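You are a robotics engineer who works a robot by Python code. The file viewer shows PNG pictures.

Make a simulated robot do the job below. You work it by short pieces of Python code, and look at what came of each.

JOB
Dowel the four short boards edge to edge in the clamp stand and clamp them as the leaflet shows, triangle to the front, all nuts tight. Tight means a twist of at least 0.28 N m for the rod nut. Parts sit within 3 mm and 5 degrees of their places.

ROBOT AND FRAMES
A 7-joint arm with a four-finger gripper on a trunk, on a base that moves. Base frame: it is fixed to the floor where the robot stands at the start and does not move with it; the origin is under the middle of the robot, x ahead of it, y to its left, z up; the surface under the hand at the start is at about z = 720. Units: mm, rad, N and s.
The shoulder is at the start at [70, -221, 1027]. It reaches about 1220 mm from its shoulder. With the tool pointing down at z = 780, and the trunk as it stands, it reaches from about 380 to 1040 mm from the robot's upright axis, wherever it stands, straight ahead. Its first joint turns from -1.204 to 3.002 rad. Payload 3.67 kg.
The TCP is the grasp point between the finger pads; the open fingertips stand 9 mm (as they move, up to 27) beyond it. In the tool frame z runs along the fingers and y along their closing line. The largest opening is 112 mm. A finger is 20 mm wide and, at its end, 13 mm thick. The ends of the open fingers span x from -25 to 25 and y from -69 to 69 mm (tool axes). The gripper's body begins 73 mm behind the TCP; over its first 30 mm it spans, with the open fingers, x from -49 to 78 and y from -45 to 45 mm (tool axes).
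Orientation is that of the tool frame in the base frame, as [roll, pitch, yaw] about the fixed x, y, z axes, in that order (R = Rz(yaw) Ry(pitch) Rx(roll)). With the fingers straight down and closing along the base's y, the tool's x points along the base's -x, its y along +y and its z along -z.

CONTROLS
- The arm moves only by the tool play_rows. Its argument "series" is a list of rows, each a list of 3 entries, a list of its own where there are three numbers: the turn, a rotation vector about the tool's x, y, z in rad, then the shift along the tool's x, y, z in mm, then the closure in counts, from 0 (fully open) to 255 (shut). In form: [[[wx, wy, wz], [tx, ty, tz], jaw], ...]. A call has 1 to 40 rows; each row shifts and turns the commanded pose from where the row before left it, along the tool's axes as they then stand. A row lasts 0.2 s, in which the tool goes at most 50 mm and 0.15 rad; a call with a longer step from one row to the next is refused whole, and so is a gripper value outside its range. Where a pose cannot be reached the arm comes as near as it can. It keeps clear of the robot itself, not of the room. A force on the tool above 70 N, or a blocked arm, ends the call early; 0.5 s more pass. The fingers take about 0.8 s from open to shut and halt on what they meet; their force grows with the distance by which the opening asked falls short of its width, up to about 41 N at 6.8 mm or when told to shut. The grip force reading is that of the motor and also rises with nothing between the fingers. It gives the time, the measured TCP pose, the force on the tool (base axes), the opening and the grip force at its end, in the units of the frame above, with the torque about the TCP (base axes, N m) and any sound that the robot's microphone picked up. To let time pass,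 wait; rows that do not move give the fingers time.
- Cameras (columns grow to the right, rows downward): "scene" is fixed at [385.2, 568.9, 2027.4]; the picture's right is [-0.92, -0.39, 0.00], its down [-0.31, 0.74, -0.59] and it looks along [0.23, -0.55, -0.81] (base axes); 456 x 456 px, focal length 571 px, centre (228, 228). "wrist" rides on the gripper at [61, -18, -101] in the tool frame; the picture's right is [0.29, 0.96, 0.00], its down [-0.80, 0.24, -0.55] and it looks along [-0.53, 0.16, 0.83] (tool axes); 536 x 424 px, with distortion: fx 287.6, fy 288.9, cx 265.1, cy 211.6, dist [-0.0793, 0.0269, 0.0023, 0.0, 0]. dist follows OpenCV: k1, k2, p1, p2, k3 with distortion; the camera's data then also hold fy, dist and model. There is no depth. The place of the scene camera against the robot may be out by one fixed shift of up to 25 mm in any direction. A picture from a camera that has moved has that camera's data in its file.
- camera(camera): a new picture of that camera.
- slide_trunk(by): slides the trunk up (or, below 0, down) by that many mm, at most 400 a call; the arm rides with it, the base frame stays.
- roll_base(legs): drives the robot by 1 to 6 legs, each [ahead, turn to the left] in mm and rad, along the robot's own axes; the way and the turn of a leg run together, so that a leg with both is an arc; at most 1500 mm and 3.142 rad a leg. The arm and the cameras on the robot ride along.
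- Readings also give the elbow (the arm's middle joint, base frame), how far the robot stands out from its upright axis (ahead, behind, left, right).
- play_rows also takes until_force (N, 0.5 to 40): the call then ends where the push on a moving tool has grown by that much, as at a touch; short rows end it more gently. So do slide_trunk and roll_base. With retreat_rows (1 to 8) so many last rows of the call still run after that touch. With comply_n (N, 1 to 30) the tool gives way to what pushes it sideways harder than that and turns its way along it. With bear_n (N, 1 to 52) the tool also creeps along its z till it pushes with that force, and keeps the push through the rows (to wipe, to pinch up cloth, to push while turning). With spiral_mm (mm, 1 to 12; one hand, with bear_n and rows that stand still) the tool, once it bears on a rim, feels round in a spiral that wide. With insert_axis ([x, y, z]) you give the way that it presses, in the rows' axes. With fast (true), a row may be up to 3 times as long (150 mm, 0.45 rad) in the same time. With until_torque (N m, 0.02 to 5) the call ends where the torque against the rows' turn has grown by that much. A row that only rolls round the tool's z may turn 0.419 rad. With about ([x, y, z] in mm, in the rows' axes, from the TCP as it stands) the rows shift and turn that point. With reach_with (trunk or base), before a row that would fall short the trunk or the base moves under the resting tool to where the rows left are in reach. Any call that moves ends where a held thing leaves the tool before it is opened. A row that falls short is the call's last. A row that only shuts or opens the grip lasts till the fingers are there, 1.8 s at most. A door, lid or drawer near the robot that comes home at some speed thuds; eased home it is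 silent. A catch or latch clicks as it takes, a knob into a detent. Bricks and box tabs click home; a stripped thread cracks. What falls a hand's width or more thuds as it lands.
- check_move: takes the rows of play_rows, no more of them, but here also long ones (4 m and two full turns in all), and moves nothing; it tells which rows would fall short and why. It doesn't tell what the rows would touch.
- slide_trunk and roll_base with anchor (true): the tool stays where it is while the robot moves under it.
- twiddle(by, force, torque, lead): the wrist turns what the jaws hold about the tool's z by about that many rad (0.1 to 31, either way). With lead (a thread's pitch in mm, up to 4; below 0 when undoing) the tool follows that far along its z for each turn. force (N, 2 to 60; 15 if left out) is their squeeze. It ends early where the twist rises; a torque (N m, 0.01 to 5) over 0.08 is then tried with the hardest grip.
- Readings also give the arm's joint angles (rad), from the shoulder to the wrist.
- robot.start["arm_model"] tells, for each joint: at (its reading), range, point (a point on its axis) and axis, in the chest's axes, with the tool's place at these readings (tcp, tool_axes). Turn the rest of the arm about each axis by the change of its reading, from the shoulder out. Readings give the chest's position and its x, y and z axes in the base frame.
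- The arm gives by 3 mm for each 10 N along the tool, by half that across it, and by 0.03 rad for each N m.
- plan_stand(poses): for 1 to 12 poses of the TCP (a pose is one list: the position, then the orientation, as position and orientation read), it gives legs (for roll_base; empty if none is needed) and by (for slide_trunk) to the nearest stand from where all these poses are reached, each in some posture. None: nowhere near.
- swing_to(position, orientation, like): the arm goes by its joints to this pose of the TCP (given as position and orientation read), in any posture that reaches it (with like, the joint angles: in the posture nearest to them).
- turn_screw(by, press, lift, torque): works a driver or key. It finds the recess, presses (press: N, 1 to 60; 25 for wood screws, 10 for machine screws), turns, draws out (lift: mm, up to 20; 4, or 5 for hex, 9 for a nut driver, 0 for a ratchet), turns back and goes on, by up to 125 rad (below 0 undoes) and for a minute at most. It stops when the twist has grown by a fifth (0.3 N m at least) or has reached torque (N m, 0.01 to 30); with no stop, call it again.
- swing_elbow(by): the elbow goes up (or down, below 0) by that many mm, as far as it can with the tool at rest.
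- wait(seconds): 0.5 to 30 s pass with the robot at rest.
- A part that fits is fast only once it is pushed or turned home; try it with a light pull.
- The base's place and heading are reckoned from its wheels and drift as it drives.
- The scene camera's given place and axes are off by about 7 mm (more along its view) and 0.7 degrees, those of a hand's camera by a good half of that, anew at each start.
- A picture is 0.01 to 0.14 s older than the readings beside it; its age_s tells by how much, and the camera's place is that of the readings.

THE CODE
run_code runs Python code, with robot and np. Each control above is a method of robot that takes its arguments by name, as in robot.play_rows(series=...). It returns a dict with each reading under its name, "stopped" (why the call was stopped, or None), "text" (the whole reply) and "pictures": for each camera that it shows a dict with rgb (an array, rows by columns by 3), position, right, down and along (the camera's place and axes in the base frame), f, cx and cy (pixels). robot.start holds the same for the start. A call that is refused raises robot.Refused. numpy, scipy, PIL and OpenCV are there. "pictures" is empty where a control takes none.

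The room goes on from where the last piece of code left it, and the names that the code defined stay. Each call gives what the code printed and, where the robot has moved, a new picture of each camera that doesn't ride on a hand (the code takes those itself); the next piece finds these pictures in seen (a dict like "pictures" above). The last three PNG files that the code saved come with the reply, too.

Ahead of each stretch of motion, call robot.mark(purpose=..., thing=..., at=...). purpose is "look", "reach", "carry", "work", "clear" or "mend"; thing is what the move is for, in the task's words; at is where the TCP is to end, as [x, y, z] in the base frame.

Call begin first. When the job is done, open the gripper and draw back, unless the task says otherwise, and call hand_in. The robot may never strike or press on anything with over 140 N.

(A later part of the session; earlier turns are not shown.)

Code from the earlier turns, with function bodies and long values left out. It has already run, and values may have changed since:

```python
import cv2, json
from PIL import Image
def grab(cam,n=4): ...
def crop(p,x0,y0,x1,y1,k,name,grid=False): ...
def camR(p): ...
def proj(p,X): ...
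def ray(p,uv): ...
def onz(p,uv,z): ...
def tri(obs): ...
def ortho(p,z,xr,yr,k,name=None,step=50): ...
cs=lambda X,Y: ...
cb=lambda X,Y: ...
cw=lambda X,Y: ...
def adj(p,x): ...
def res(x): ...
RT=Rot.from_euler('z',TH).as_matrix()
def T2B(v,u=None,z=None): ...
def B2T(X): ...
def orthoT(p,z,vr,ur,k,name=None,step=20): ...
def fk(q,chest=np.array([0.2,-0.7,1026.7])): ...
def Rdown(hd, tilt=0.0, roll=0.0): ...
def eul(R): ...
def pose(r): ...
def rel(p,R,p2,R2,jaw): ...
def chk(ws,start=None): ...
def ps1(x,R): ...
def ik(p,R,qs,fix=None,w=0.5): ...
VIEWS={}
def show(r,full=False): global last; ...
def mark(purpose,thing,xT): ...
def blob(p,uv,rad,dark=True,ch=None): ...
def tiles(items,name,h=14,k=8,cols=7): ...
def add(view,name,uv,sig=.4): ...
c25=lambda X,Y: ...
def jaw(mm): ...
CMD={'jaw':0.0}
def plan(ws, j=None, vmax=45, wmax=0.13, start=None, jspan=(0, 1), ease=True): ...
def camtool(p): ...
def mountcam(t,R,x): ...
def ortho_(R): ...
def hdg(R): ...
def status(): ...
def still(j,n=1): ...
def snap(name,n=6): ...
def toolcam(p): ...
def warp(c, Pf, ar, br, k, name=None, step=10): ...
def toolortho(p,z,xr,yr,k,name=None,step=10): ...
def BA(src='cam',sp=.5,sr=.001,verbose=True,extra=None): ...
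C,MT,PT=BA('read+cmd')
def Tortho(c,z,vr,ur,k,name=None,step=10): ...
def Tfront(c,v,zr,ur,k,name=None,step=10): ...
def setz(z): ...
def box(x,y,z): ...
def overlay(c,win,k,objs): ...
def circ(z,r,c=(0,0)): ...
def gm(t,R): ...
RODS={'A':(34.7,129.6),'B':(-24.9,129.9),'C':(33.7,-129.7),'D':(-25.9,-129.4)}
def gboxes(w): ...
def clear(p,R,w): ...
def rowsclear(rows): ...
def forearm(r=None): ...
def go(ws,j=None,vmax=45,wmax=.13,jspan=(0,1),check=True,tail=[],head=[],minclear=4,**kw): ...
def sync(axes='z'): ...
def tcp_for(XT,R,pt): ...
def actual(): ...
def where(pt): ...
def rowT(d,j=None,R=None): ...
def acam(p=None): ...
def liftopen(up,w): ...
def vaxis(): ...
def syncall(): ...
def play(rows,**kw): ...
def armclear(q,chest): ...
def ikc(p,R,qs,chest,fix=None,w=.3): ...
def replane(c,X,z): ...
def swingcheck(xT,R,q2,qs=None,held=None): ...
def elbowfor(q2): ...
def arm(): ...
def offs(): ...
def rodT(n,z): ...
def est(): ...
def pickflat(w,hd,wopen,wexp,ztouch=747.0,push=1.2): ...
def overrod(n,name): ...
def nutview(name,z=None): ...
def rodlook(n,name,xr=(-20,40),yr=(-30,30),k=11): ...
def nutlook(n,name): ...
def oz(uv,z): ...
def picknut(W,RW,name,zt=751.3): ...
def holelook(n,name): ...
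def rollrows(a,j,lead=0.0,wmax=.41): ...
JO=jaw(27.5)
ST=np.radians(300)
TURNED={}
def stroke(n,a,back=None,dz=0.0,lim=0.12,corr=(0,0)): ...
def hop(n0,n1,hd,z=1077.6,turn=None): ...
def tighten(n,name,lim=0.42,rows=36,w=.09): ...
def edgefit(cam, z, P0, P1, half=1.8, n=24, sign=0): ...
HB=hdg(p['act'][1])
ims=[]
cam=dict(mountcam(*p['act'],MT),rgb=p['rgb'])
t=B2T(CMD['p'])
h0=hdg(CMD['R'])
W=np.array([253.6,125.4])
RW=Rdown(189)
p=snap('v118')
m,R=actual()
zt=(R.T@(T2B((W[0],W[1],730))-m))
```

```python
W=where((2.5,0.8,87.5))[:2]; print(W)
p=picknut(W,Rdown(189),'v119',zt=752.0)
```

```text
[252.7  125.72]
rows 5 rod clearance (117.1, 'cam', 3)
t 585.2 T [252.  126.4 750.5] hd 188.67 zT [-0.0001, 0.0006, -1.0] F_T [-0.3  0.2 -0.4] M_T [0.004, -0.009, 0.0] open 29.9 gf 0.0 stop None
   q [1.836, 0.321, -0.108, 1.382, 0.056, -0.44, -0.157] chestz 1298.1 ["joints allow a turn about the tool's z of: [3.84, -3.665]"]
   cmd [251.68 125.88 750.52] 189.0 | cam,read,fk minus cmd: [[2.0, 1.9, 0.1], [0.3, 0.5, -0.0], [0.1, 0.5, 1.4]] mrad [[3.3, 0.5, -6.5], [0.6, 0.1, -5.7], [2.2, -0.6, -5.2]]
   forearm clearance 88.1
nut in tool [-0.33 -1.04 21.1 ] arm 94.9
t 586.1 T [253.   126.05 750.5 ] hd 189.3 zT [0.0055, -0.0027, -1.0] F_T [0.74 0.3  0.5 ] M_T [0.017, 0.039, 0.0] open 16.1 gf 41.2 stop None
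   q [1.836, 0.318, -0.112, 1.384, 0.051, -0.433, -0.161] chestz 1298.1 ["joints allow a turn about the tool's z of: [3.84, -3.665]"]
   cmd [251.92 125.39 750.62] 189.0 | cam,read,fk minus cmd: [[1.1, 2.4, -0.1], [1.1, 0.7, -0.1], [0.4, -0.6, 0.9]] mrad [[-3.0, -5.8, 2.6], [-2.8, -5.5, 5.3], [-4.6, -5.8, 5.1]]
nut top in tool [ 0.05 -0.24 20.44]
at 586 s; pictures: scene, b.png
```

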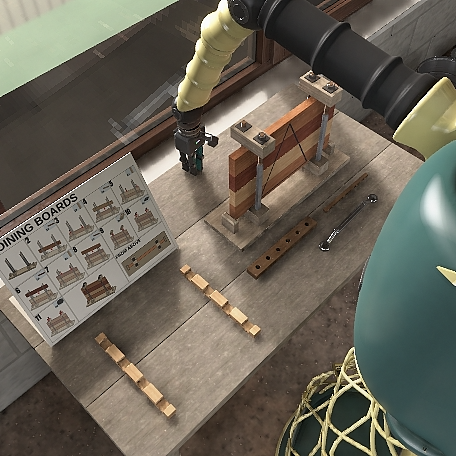

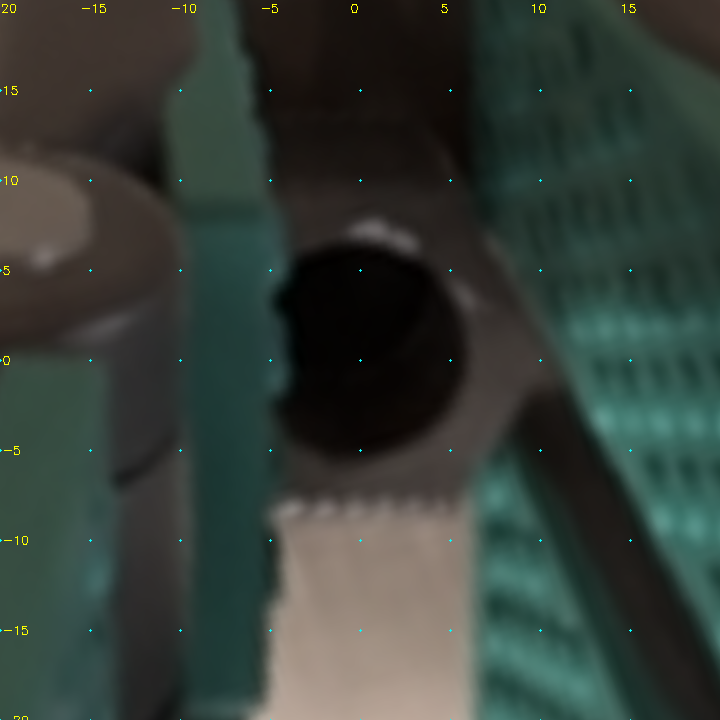

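```python
NB=(0.0,-0.1,31.4); RS=Rdown(290); RODS['A']=np.array([38.9,130.6])
tA=tcp_for(rodT('A',1057.8+6.5),RS,NB)
mark('carry','rod nut',tcp_for(rodT('A',1055),RS,NB))
t=B2T(CMD['p'])
r=go([((t[0],t[1],800),Rdown(192)),((t[0]-20,t[1],980),Rdown(222)),((150,128,1106),Rdown(256)),((tA[0]+28,tA[1],1113),Rdown(282)),((tA[0]+3,tA[1],1107),Rdown(289)),(tA,RS)],vmax=42,wmax=.145,minclear=-99)
p=holelook('A','v120')
```

```text
rows 15 rod clearance (4.7, 'tip', 14)
t 589.6 T [  39.52  132.02 1095.2 ] hd 289.98 zT [-0.0005, 0.003, -1.0] F_T [ 0.58 -0.09 -0.3 ] M_T [0.006, 0.013, 0.0] open 16.1 gf 41.0 stop None
   q [2.707, 0.457, -0.11, 2.161, -0.696, -0.578, -1.236] chestz 1297.2 ["joints allow a turn about the tool's z of: [4.014, -2.094]"]
   cmd [  38.81  130.57 1095.7 ] 290.0 | cam,read,fk minus cmd: [[1.6, 2.1, -0.2], [0.7, 1.5, -0.5], [-1.1, 0.7, -0.5]] mrad [[2.7, 1.0, -1.9], [3.0, 0.5, -0.3], [1.3, 1.0, 1.1]]
   forearm clearance 210.7
rod in tool [ 1.22  0.53 37.59]
at 590 s; pictures: scene, a.png, b.png
```

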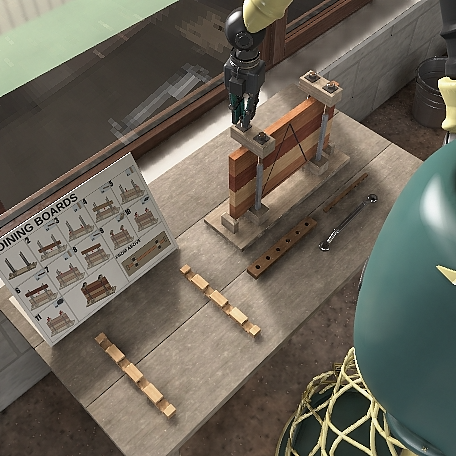

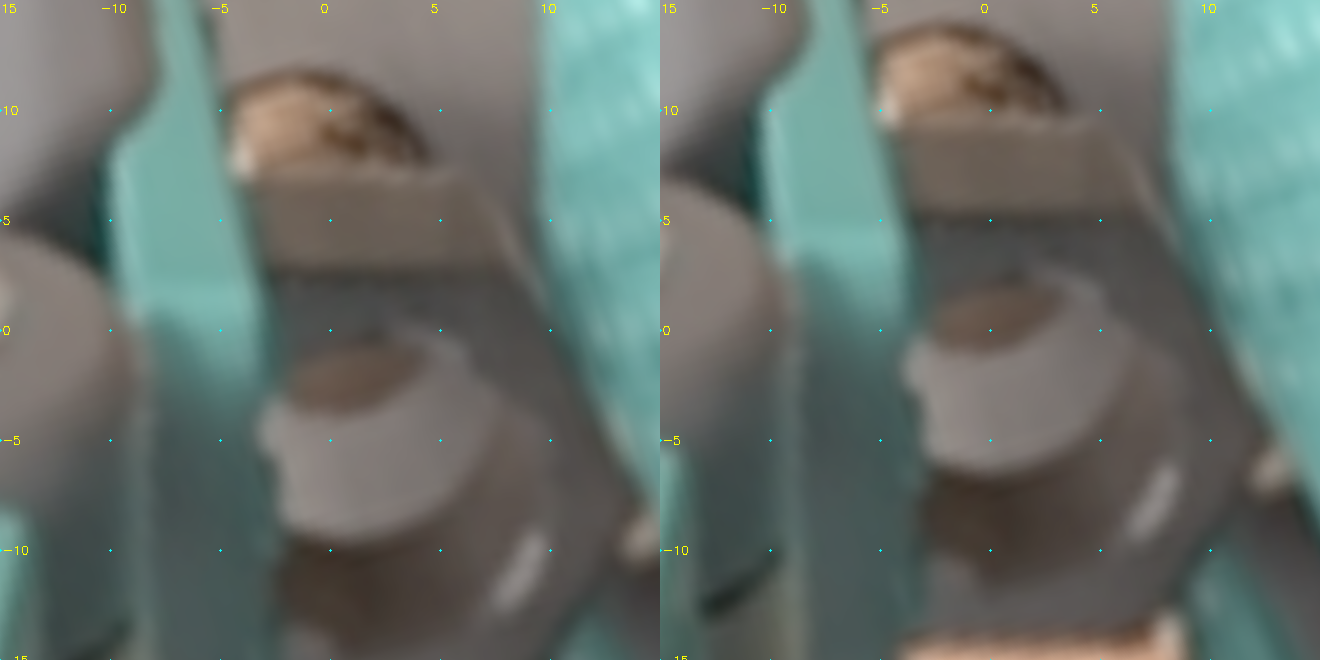

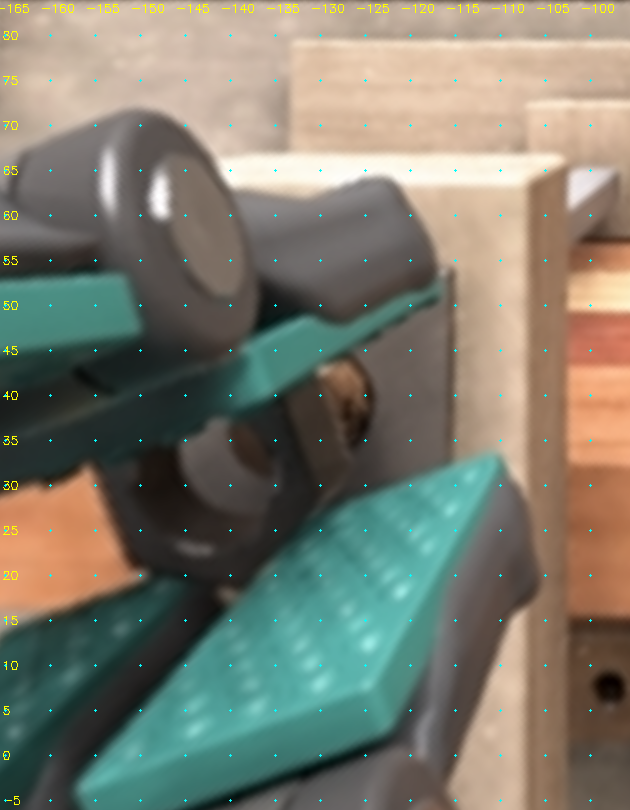

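```python
r=play([[[0,0,0],[0.8,0.1,2],255]]+[rowT((0,0,-1.6))]*9,until_force=5)
sync(); p=holelook('A','v121'); print(r['force'],r['moment'])
```

```text
t 591.5 T [  37.56  131.55 1086.3 ] hd 289.87 zT [0.0005, 0.0034, -1.0] F_T [ 1.51 -1.33 -0.9 ] M_T [0.026, -0.011, 0.0] open 16.1 gf 40.7 stop stopped in row 7: the force on the tool changed by as much as was asked; the commanded pose now lies on the row's line, as far along as the tool got
   q [2.69, 0.456, -0.113, 2.161, -0.702, -0.557, -1.23] chestz 1297.2 ["joints allow a turn about the tool's z of: [4.014, -2.269]", "stopped in row 7: the force on the tool changed by as much as was asked; the commanded pose now lies on the row's line, as far along as the tool got"]
   cmd [  38.99  129.78 1079.3 ] 290.0 | cam,read,fk minus cmd: [[1.2, 1.9, 7.0], [-1.4, 1.8, 7.0], [-0.7, 0.9, 7.0]] mrad [[2.3, 0.3, -4.5], [3.4, -0.5, -2.3], [3.6, -1.3, -1.9]]
   synced [  38.99  129.78 1086.43]
rod in tool [ 0.83 -0.3  28.63]
[0.9, -1.8, -0.9] [0.02, -0.02, 0.0]
at 592 s; pictures: scene, a.png, b.png
```

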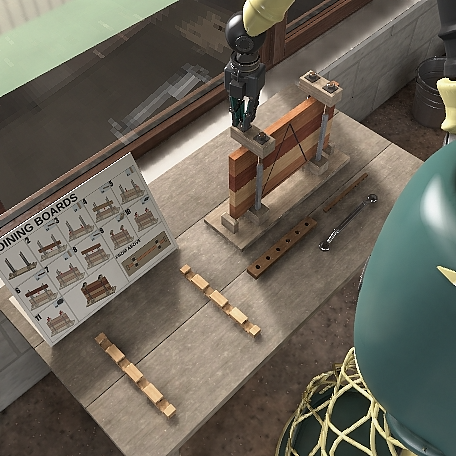

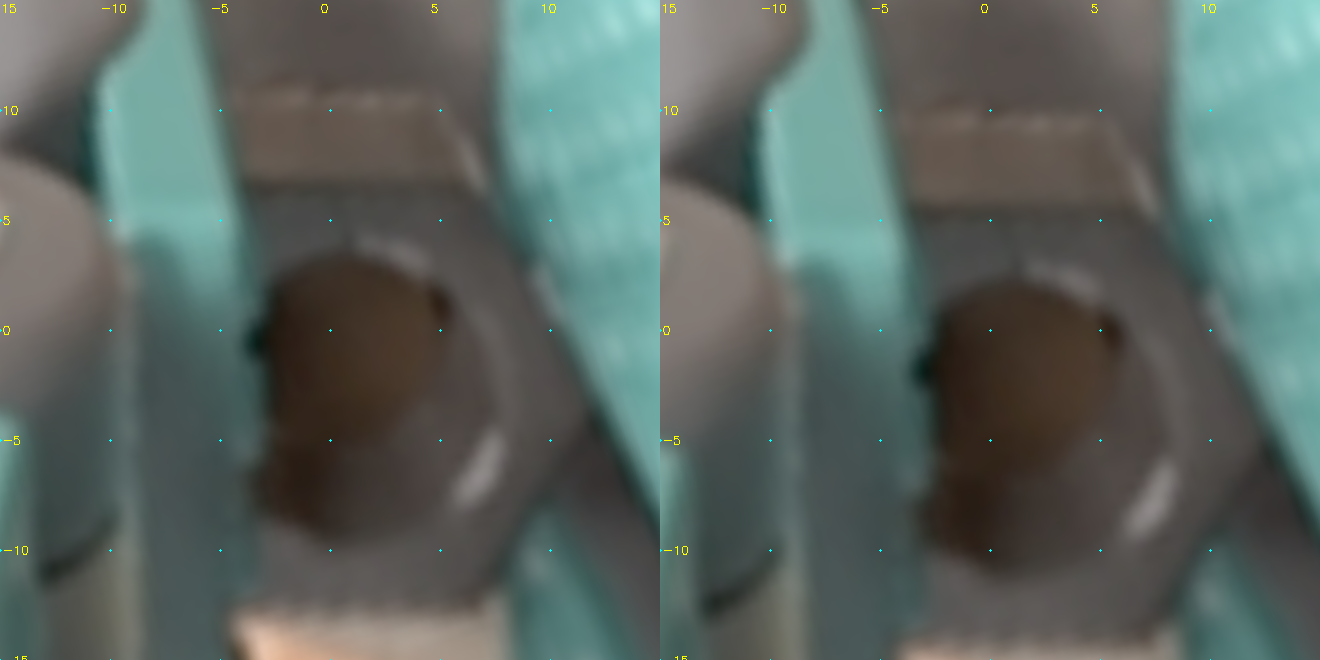

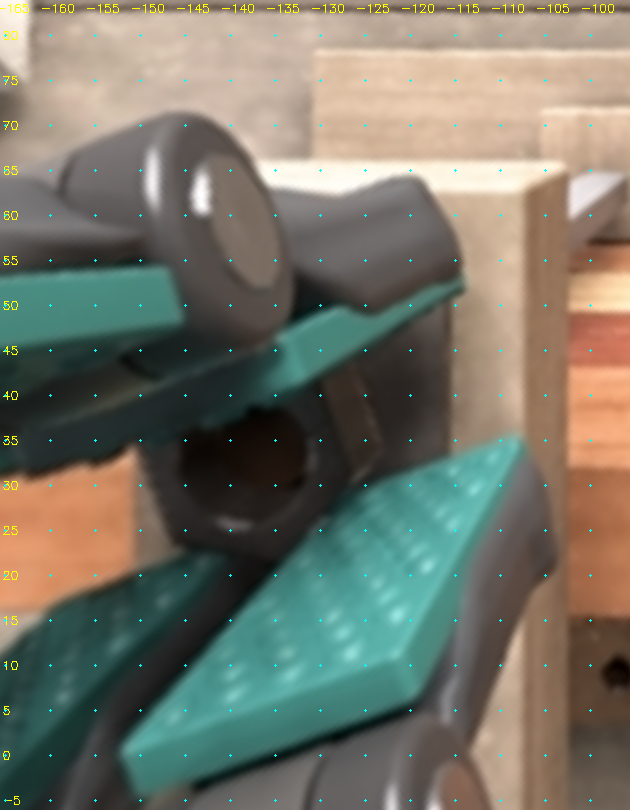

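```python
mark('work','rod nut',tcp_for(rodT('A',1046.4),RS,NB))
a=np.radians(215); d=CMD['R'].T@RT@np.array([.2,0,-1.1]); rows=[[[0,0,.05],d.tolist(),255]]+rollrows(a-.05,255,1.75)
r=play(rows,until_torque=0.15); print(r['force'],r['moment']); TURNED['A']=a
for i in range(3):
    if r['stopped'] or r['force'][2]>7: break
    r=stroke('A',ST)
p=nutlook('A','v122'); print(TURNED)
```

```text
t 594.1 T [  39.04  131.61 1084.9 ] hd 75.29 zT [0.0054, -0.0014, -1.0] F_T [ 2.82 -0.05  3.  ] M_T [-0.015, -0.017, 0.02] open 16.1 gf 40.6 stop None
   q [2.478, -0.19, -0.524, 2.162, 0.857, -0.616, 1.127] chestz 1297.5 ["joints allow a turn about the tool's z of: [0.349, -5.934]"]
   cmd [  39.19  129.78 1084.3 ] 75.0 | cam,read,fk minus cmd: [[-0.9, 3.0, 0.2], [-0.1, 1.8, 0.6], [0.9, 1.5, 1.6]] mrad [[-0.1, -7.6, 3.7], [-1.4, -5.4, 5.0], [-0.1, -9.1, 4.9]]
[2.6, -1.1, 3.0] [-0.02, -0.01, 0.02]
t 598.8 T [  38.1   130.47 1083.3 ] hd 15.12 zT [0.0038, -0.0027, -1.0] F_T [2.59 2.13 0.4 ] M_T [0.032, -0.052, -0.03] open 16.7 gf 16.2 stop None
   q [2.693, 0.759, 0.075, 2.162, -1.114, -0.817, -2.388] chestz 1297.1 ["joints allow a turn about the tool's z of: [5.585, -0.698]"]
   cmd [  39.19  129.78 1084.3 ] 15.0 | cam,read,fk minus cmd: [[2.3, 2.9, -0.7], [-1.1, 0.7, -1.0], [-1.0, 0.9, 0.1]] mrad [[-1.1, -3.9, -0.2], [-2.7, -3.8, 2.2], [-4.2, -5.1, 3.1]]
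t 602.2 T [  39.54  131.16 1082.8 ] hd 74.71 zT [0.0057, 0.0036, -1.0] F_T [1.94 2.4  0.6 ] M_T [0.0, 0.0, 0.0] open 16.2 gf 15.0 stop None
   q [2.478, -0.18, -0.518, 2.162, 0.848, -0.611, 1.145] chestz 1297.0 ["joints allow a turn about the tool's z of: [0.349, -5.934]"]
   cmd [  39.19  129.78 1082.85] 75.0 | cam,read,fk minus cmd: [[-0.2, 1.7, 0.0], [0.4, 1.4, -0.0], [-1.2, 1.4, -0.1]] mrad [[0.4, -4.8, -8.3], [3.6, -5.7, -5.0], [3.3, -4.1, -7.2]]
   twist 0.0 force [2.7, 1.5, 0.6]
t 606.5 T [  38.17  130.83 1082.8 ] hd 15.07 zT [0.0026, -0.002, -1.0] F_T [0.84 3.25 1.4 ] M_T [0.043, -0.026, -0.01] open 16.2 gf 15.6 stop None
   q [2.688, 0.763, 0.075, 2.162, -1.117, -0.813, -2.382] chestz 1297.5 ["joints allow a turn about the tool's z of: [5.76, -0.698]"]
   cmd [  39.19  129.78 1082.85] 15.0 | cam,read,fk minus cmd: [[1.1, 2.6, -1.7], [-1.0, 1.0, -0.0], [-1.5, 0.9, -1.0]] mrad [[-1.7, -4.7, -2.4], [-2.0, -2.6, 1.2], [-0.7, -3.3, -2.6]]
t 609.7 T [  38.93  130.27 1080.4 ] hd 74.77 zT [-0.0006, 0.0002, -1.0] F_T [ 2.61 -1.64 -0.2 ] M_T [0.032, -0.106, 0.04] open 16.1 gf 15.3 stop None
   q [2.475, -0.176, -0.513, 2.161, 0.841, -0.604, 1.148] chestz 1298.3 ["joints allow a turn about the tool's z of: [0.524, -5.934]"]
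   cmd [  39.19  129.78 1081.39] 75.0 | cam,read,fk minus cmd: [[-0.4, 2.2, -0.4], [-0.3, 0.5, -1.0], [-1.2, 1.8, -0.4]] mrad [[0.1, -1.7, -6.4], [0.2, 0.6, -4.0], [0.0, -1.7, -2.8]]
   twist 0.04 force [1.8, -2.5, -0.2]
t 614.0 T [  38.8   130.33 1080.8 ] hd 15.3 zT [0.0037, -0.0058, -1.0] F_T [1.41 0.25 0.7 ] M_T [0.006, -0.095, 0.02] open 16.5 gf 12.9 stop None
   q [2.683, 0.764, 0.08, 2.162, -1.126, -0.817, -2.381] chestz 1298.3 ["joints allow a turn about the tool's z of: [5.76, -0.698]"]
   cmd [  39.19  129.78 1081.39] 15.0 | cam,read,fk minus cmd: [[0.6, 2.1, -0.7], [-0.4, 0.5, -0.6], [-1.2, 1.4, -0.2]] mrad [[-5.5, -4.2, 4.6], [-5.8, -3.7, 5.2], [-5.6, -4.1, 5.4]]
t 617.2 T [  39.1   131.74 1080.7 ] hd 74.94 zT [0.0066, -0.0007, -1.0] F_T [ 2.36 -0.23  0.3 ] M_T [0.076, 0.052, -0.01] open 15.8 gf 15.4 stop None
   q [2.48, -0.171, -0.508, 2.164, 0.836, -0.593, 1.15] chestz 1296.2 ["joints allow a turn about the tool's z of: [0.524, -5.934]"]
   cmd [  39.19  129.78 1079.93] 75.0 | cam,read,fk minus cmd: [[-0.1, 2.8, -0.8], [-0.1, 2.0, 0.8], [-0.5, 1.9, -0.5]] mrad [[-2.0, -8.2, -2.9], [-0.7, -6.6, -1.0], [-1.7, -7.2, -1.3]]
   twist -0.01 force [2.1, -1.1, 0.3]
rod in tool [-1.14  0.34 22.18] [  38.71  131.83 1079.97] 74.89944893546486
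{'C': np.float64(25.132741228718345), 'B': np.float64(26.923744289722602), 'A': np.float64(19.460421159736775)}
at 617 s; pictures: scene, b.png, a.png
```

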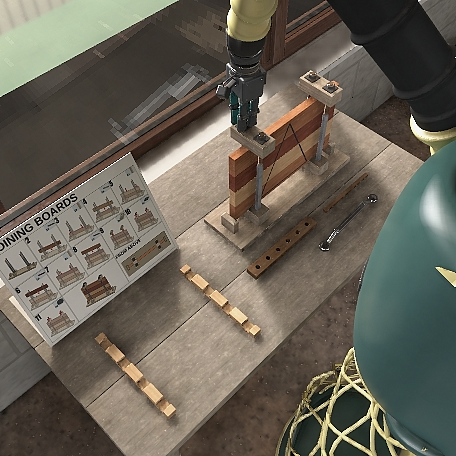

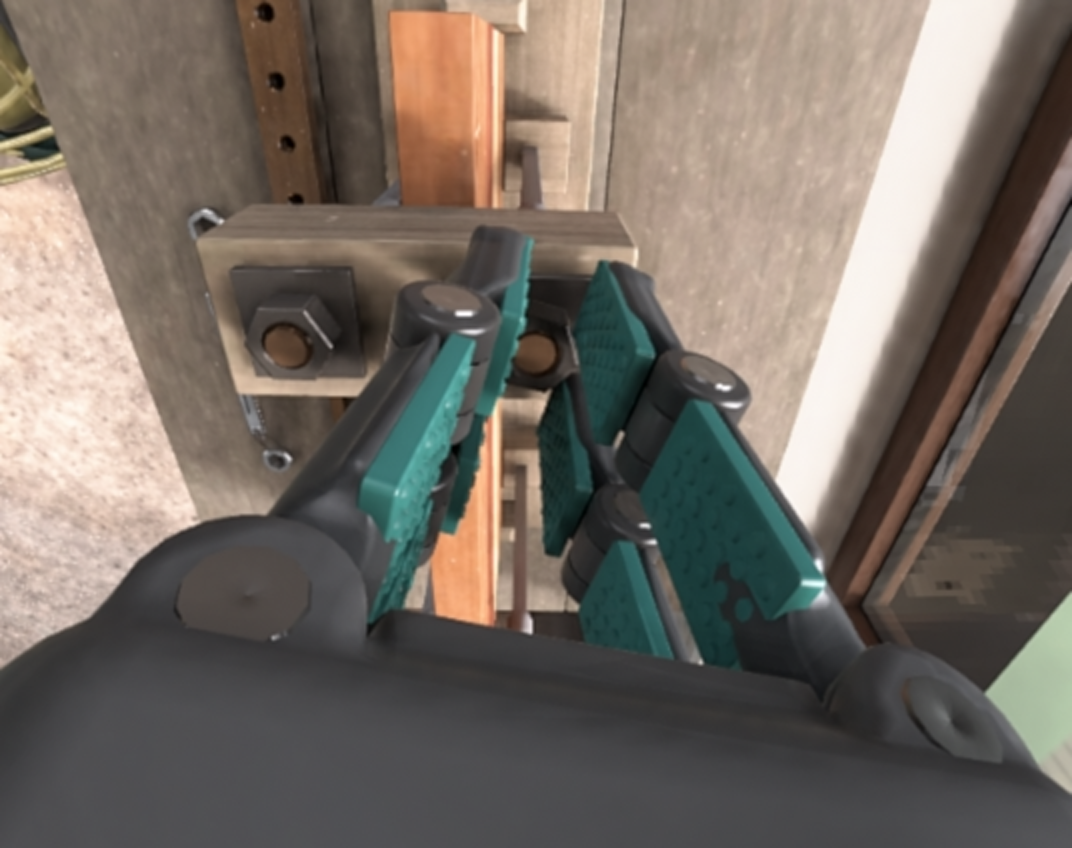

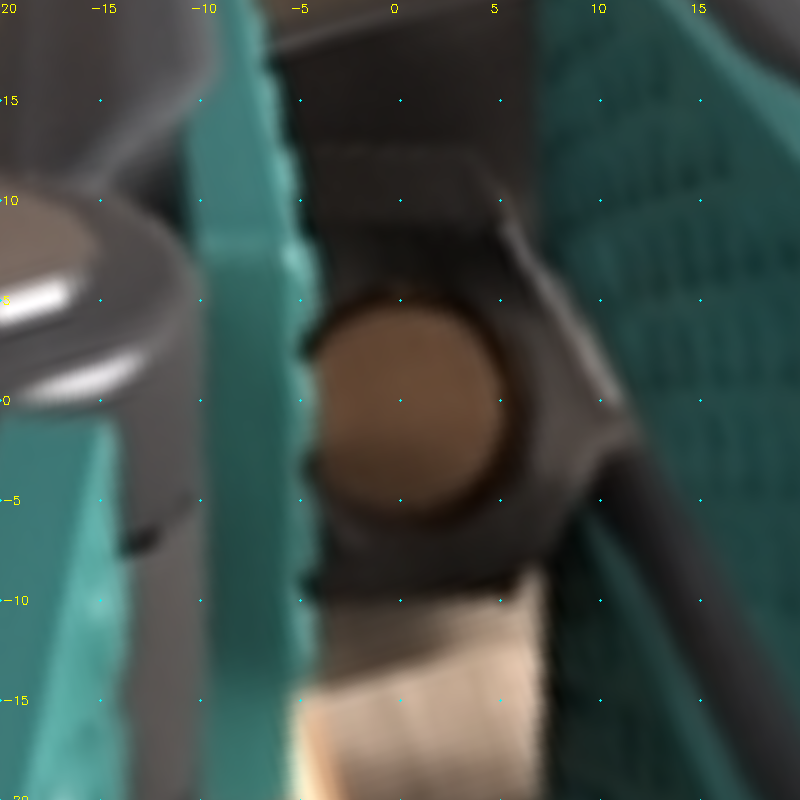

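```python
r=stroke('A',np.radians(308),back=ST)
if not r['stopped']:
    p=nutlook('A','v123')
    r=play(still(JO)+rollrows(-ST,JO)+[[[0,0,0],[0,0,0],255.]]); print(r['moment'],r['force'],r['opening'])
    if 14.5<r['opening']<19.6:
        h0=hdg(actual()[1]); ws=[.2,.35,.35,.35,.35,.3,.25,.2]+[.12]*24
        r=play([[[0,0,w],[0,0,w*1.75/6.283],255] for w in ws],until_torque=0.42)
        print('turned',np.radians((h0-hdg(actual()[1]))%360),r['moment'],r['force'])
        if r['stopped']: syncall()
p=nutlook('A','v124')
def plan_(keys,side,name='c.png'):
    ims=[]
    for k in keys:
        q=VIEWS[k]; g=(255*(q['rgb']/255.)**.55).astype(np.uint8); cam=dict(mountcam(*q['act'],MT),rgb=g); ims.append(Tortho(cam,1046.2,(-48,68),(side*130-28,side*130+28),9,None,5))
    Image.fromarray(np.hstack(ims)).save(name)
plan_(('v123','v124'),1)
```

```text
t 621.5 T [  39.13  131.65 1080.6 ] hd 15.3 zT [0.0031, 0.0002, -1.0] F_T [ 0.43 -0.26  1.7 ] M_T [-0.048, -0.041, 0.0] open 15.8 gf 15.5 stop None
   q [2.684, 0.773, 0.084, 2.161, -1.127, -0.82, -2.384] chestz 1295.8 ["joints allow a turn about the tool's z of: [5.76, -0.698]"]
   cmd [  39.19  129.78 1079.93] 15.0 | cam,read,fk minus cmd: [[0.9, 3.3, -0.7], [-0.1, 1.9, 0.7], [-1.2, 1.6, -0.5]] mrad [[0.1, -3.2, 4.9], [0.2, -3.1, 5.2], [1.6, -4.3, 6.9]]
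t 624.9 T [  38.95  131.57 1078.4 ] hd 66.86 zT [0.0041, 0.0004, -1.0] F_T [2.3  0.18 0.6 ] M_T [0.114, -0.094, 0.01] open 15.8 gf 15.6 stop None
   q [2.464, -0.185, -0.52, 2.161, 0.862, -0.607, 1.269] chestz 1298.5 ["joints allow a turn about the tool's z of: [0.349, -6.109]"]
   cmd [  39.19  129.78 1078.43] 67.0 | cam,read,fk minus cmd: [[0.3, 2.0, -0.6], [-0.2, 1.8, -0.0], [0.1, 0.4, -0.0]] mrad [[-1.9, -5.0, -2.5], [0.4, -4.1, -2.4], [-3.2, -2.5, -1.2]]
   twist 0.01 force [2.2, -0.7, 0.6]
rod in tool [-0.43  0.03 20.54] [  38.96  131.04 1078.34] 66.88279839925458
t 629.1 T [  39.81  130.52 1079.5 ] hd 6.87 zT [0.0048, 0.0022, -1.0] F_T [ 2.92  3.45 -0.6 ] M_T [0.047, -0.035, 0.03] open 15.8 gf 40.4 stop None
   q [2.684, 0.756, 0.068, 2.162, -1.114, -0.796, -2.248] chestz 1298.4 ["joints allow a turn about the tool's z of: [5.76, -0.873]"]
   cmd [  39.19  129.78 1078.43] 7.0 | cam,read,fk minus cmd: [[1.4, 1.2, -0.0], [0.6, 0.7, 1.1], [0.2, 0.6, 1.2]] mrad [[3.4, -5.0, -0.9], [2.2, -4.8, -2.2], [3.8, -5.3, -0.4]]
[0.03, -0.05, 0.03] [4.0, 2.1, -0.6] 15.8
t 635.9 T [  39.73  130.7  1077.6 ] hd 67.32 zT [0.0036, -0.0058, -1.0] F_T [4.14 0.16 0.4 ] M_T [-0.071, 0.015, 0.08] open 15.8 gf 39.9 stop None
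   q [2.466, -0.185, -0.518, 2.162, 0.862, -0.606, 1.264] chestz 1297.7 ["joints allow a turn about the tool's z of: [0.524, -6.109]"]
   cmd [  39.19  129.78 1076.97] 67.34 | cam,read,fk minus cmd: [[-0.0, 2.3, -0.1], [0.5, 0.9, 0.6], [-1.0, 1.2, 1.0]] mrad [[-2.1, -4.0, -2.8], [-5.8, -3.6, -0.4], [-2.1, -3.4, -1.0]]
turned 5.230258451977409 [-0.06, 0.04, 0.08] [3.9, -1.4, 0.4]
rod in tool [-0.35  0.11 19.83] [  38.86  131.04 1077.63] 67.26142971145751
at 636 s; pictures: scene, b.png, a.png, c.png
```

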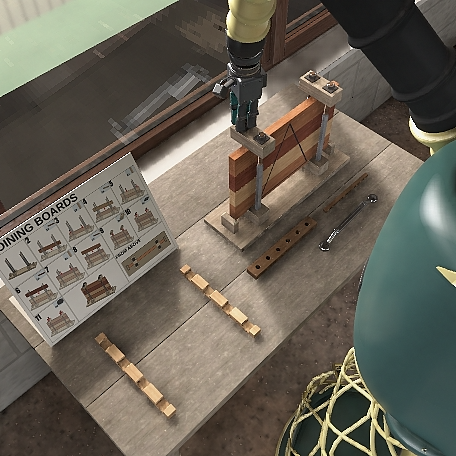

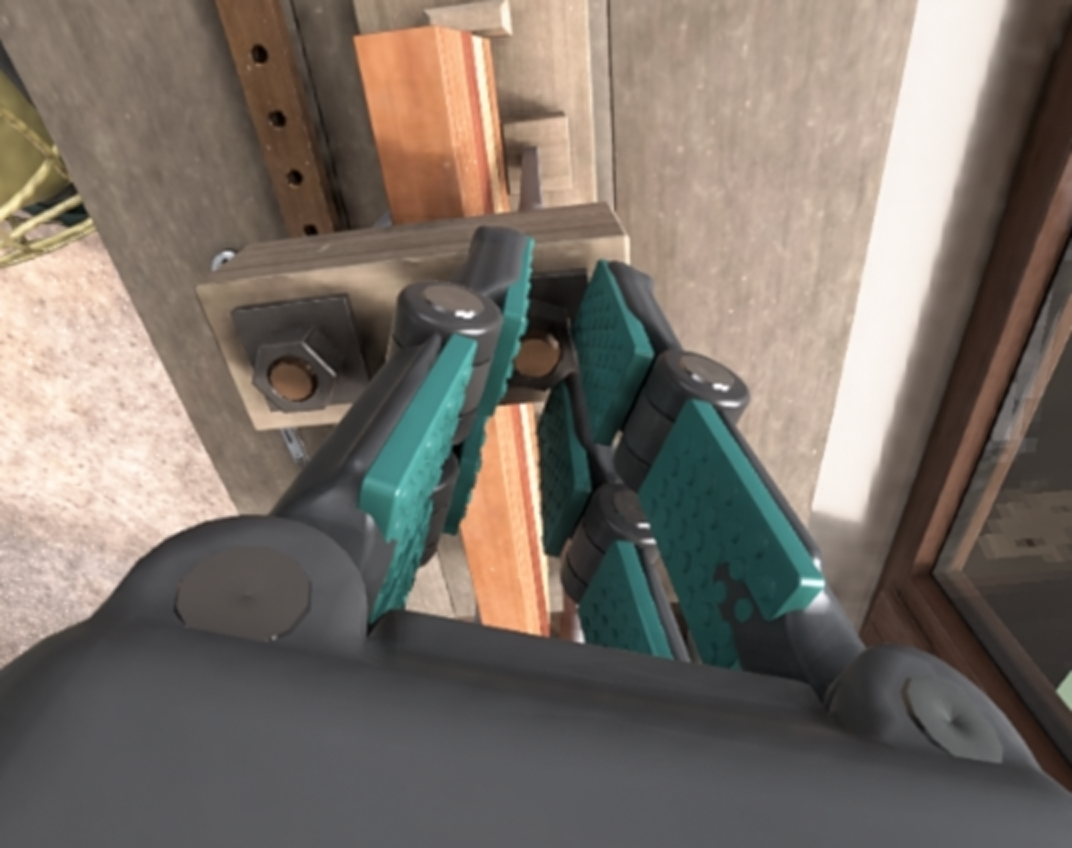

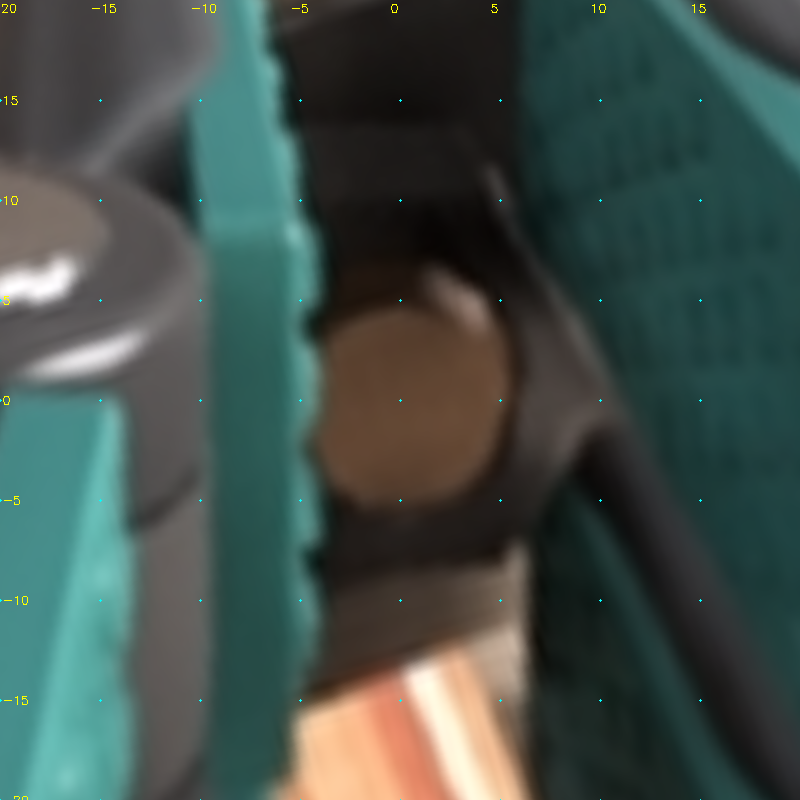

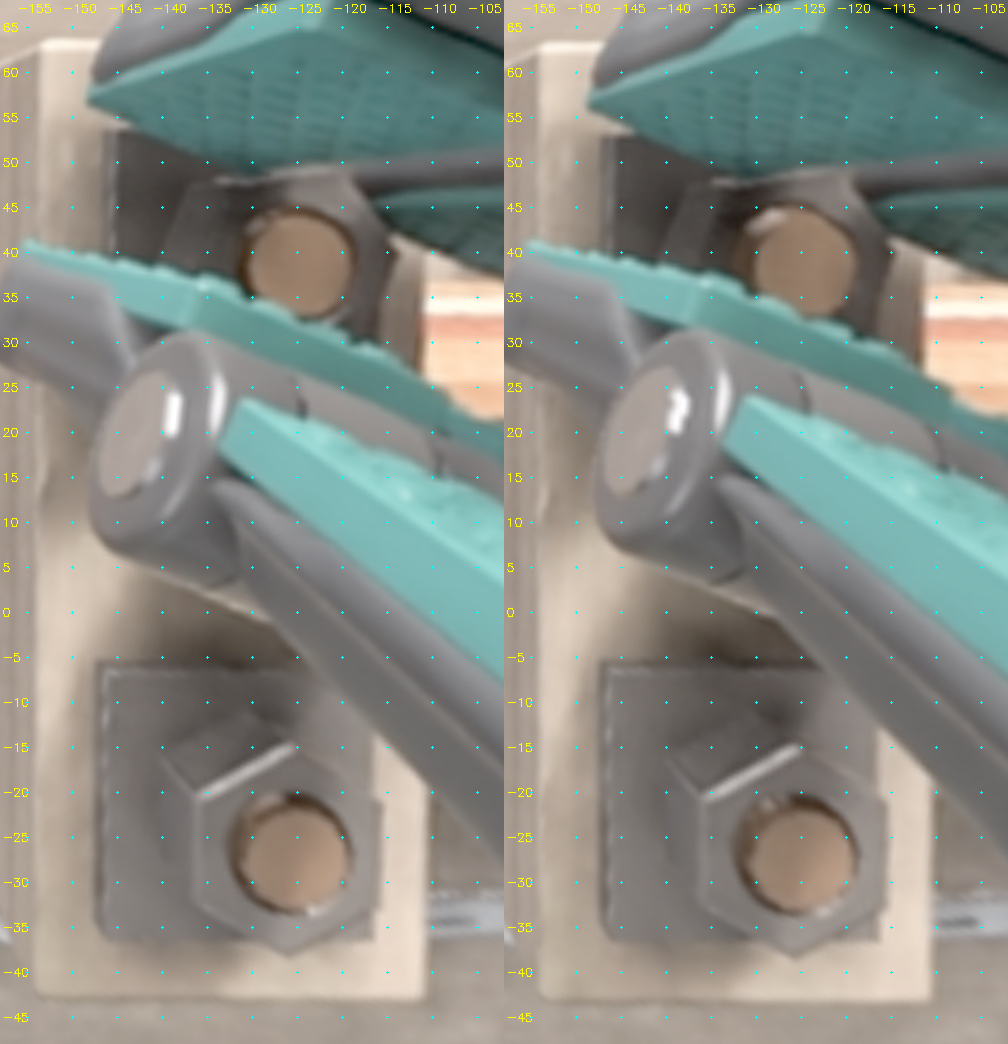

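```python
r=play(still(JO)+rollrows(-np.pi,JO)+[[[0,0,0],[0,0,0],255.]]); print(r['moment'],r['force'],r['opening'])
if 14.5<r['opening']<19.6:
    p=tighten('A','v125',lim=0.44-r['moment'][2],rows=30,w=.1)
    plan_(('v124','v125'),1)
```

```text
t 639.3 T [  39.81  130.52 1077.3 ] hd 247.18 zT [0.0021, 0.0035, -1.0] F_T [1.5 1.9 0.8] M_T [0.017, -0.015, 0.04] open 15.8 gf 41.1 stop None
   q [2.655, 0.346, -0.178, 2.161, -0.476, -0.471, -0.684] chestz 1297.7 ["joints allow a turn about the tool's z of: [3.665, -2.967]"]
   cmd [  39.19  129.78 1076.97] 247.34 | cam,read,fk minus cmd: [[0.8, 2.0, -0.7], [0.6, 0.7, 0.3], [-1.0, 0.3, 0.8]] mrad [[4.6, -1.7, -5.7], [3.5, -2.1, -2.8], [4.5, -1.9, -3.9]]
[0.01, -0.02, 0.04] [2.1, 1.2, 0.8] 15.8
baseline 0.04
t 648.1 T [  39.38  130.24 1076.6 ] hd 75.97 zT [0.0008, 0.0008, -1.0] F_T [3.15 1.27 0.4 ] M_T [0.067, -0.059, 0.37] open 16.5 gf 40.8 stop None
   q [2.484, -0.148, -0.494, 2.161, 0.805, -0.579, 1.155] chestz 1297.7 ["joints allow a turn about the tool's z of: [0.524, -5.934]"]
   cmd [  39.19  129.78 1076.14] 75.46 | cam,read,fk minus cmd: [[-0.1, 2.4, -0.7], [0.2, 0.5, 0.5], [-0.5, -0.0, 1.6]] mrad [[2.7, -0.1, 8.3], [0.8, -0.8, 9.0], [1.8, -1.7, 9.6]]
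turned 2.9868894702860467 [0.04, -0.08, 0.37] [3.4, 0.0, 0.4]
rod in tool [ 0.05  0.03 18.91] [  38.84  130.53 1076.71] 75.96911836632975
at 648 s; pictures: scene, b.png, a.png, c.png
```

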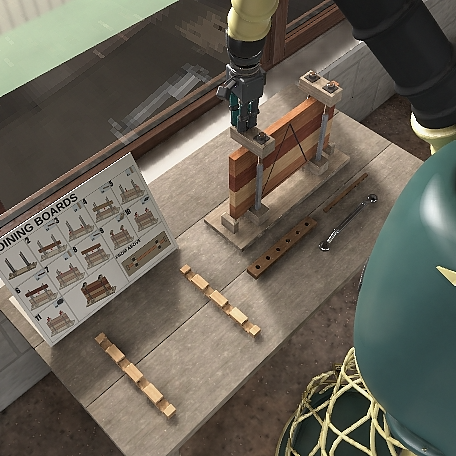

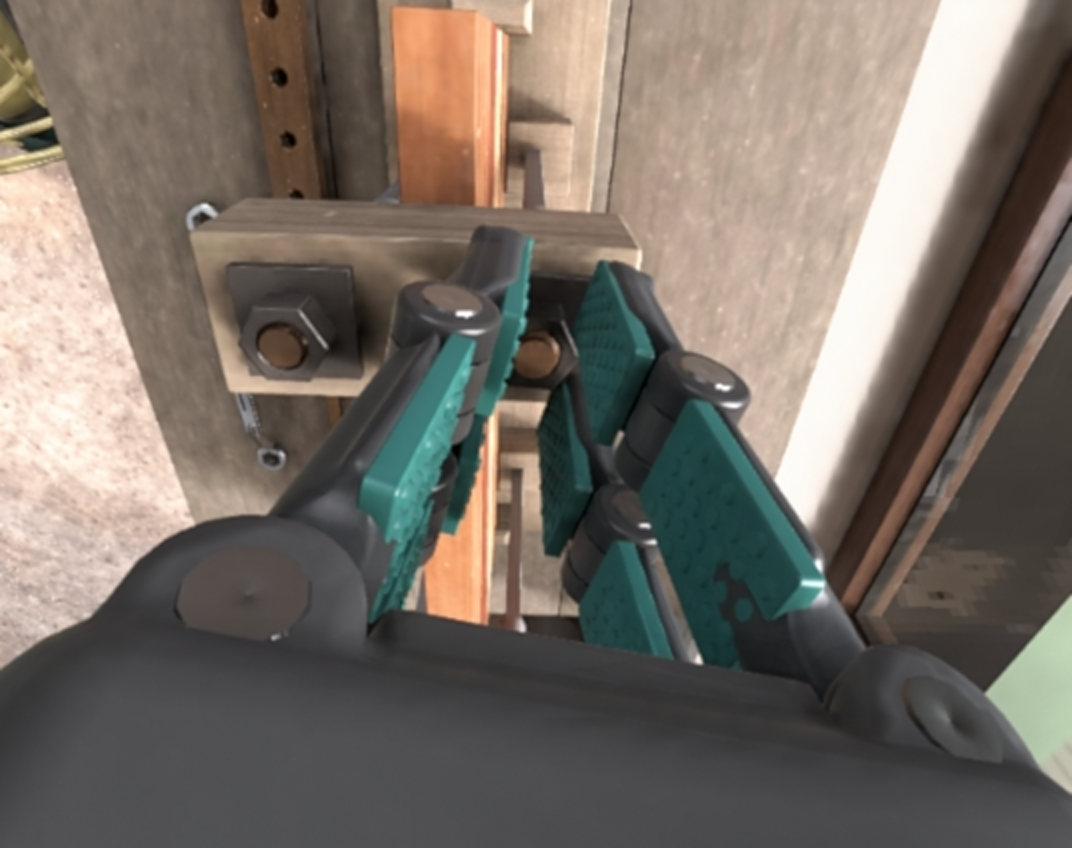

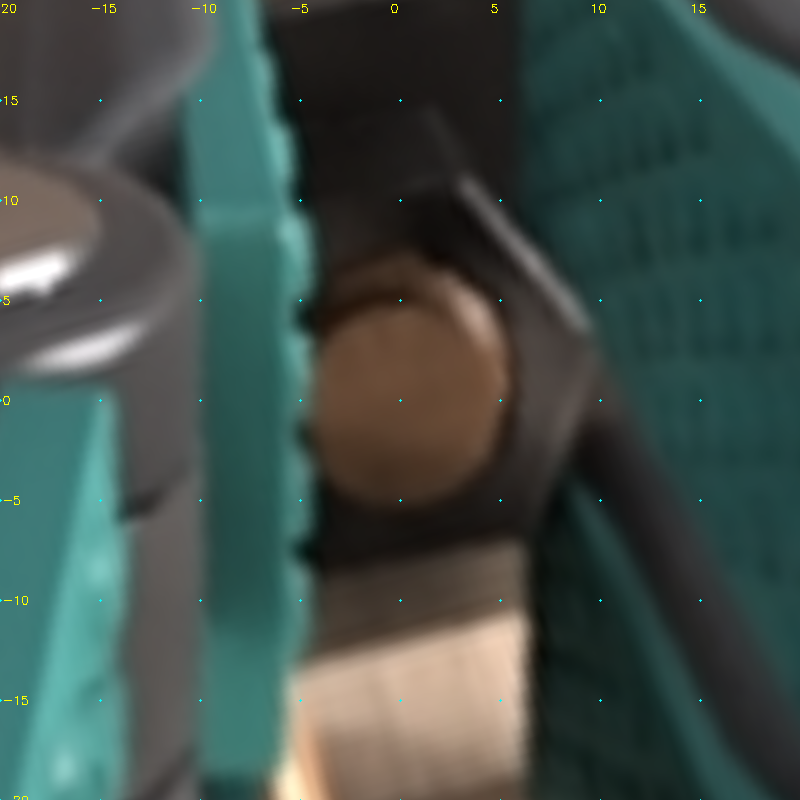

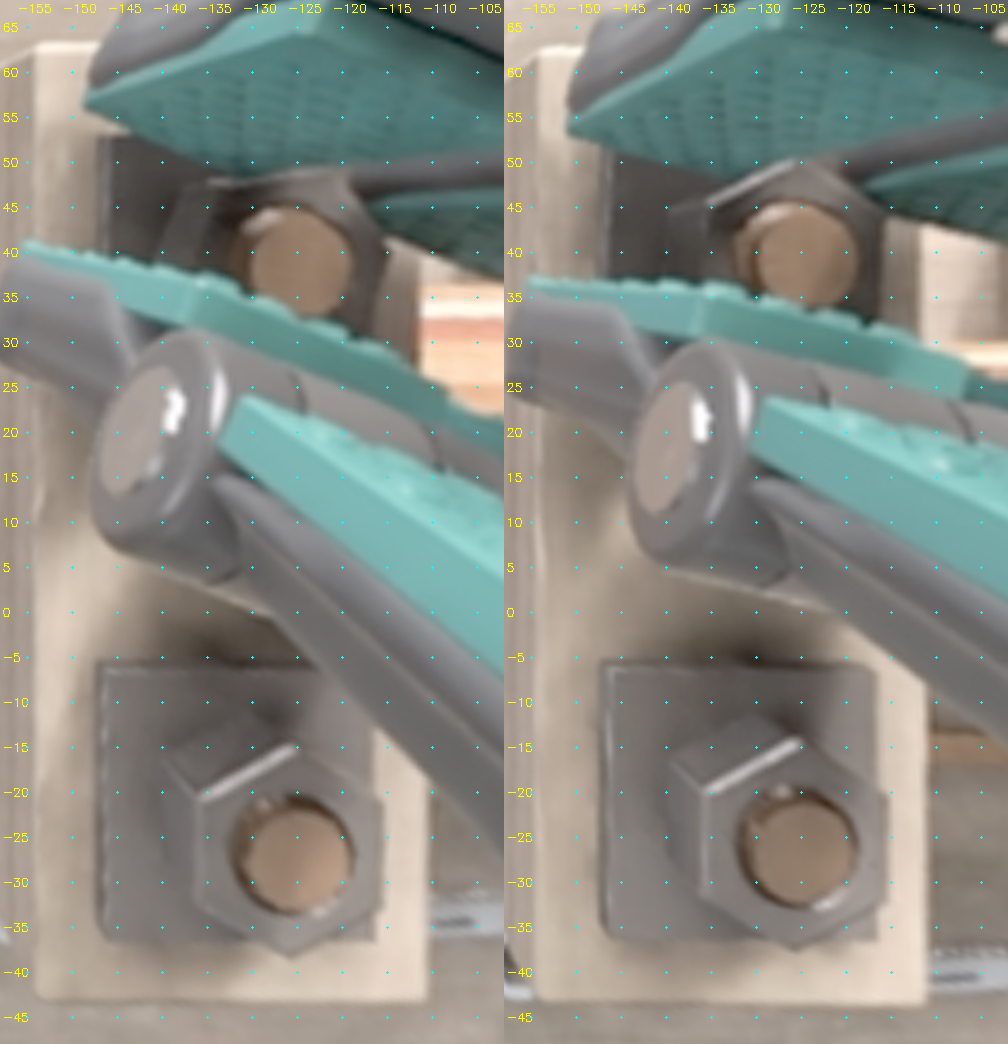

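```python
p=tighten('A','v126',lim=0.10,rows=7,w=.06)
plan_(('v125','v126'),1)
```

```text
baseline 0.37
t 650.2 T [  39.2   130.16 1076.6 ] hd 61.48 zT [0.0066, 0.0067, -1.0] F_T [ 1.36 -2.04 -0.3 ] M_T [-0.017, -0.039, -0.02] open 16.9 gf 40.8 stop stopped in row 5: the torque grew by the amount asked; the commanded pose is now the measured one
   q [2.456, -0.201, -0.536, 2.164, 0.908, -0.623, 1.323] chestz 1297.6 ["joints allow a turn about the tool's z of: [0.349, -6.109]", 'stopped in row 5: the torque grew by the amount asked; the commanded pose is now the measured one']
   cmd [  39.19  129.78 1076.02] 51.39 | cam,read,fk minus cmd: [[0.6, 2.9, -0.7], [0.0, 0.4, 0.6], [-0.3, 0.3, 2.1]] mrad [[5.5, -7.3, 176.4], [6.1, -7.1, 176.0], [4.0, -9.5, 176.4]]
turned 0.2526838375824949 [-0.03, -0.03, -0.02] [0.5, -2.4, -0.3]
rod in tool [-0.35 -0.1  18.99] [  39.01  130.75 1076.79] 61.49140092168362
at 650 s; pictures: scene, b.png, a.png, c.png
```

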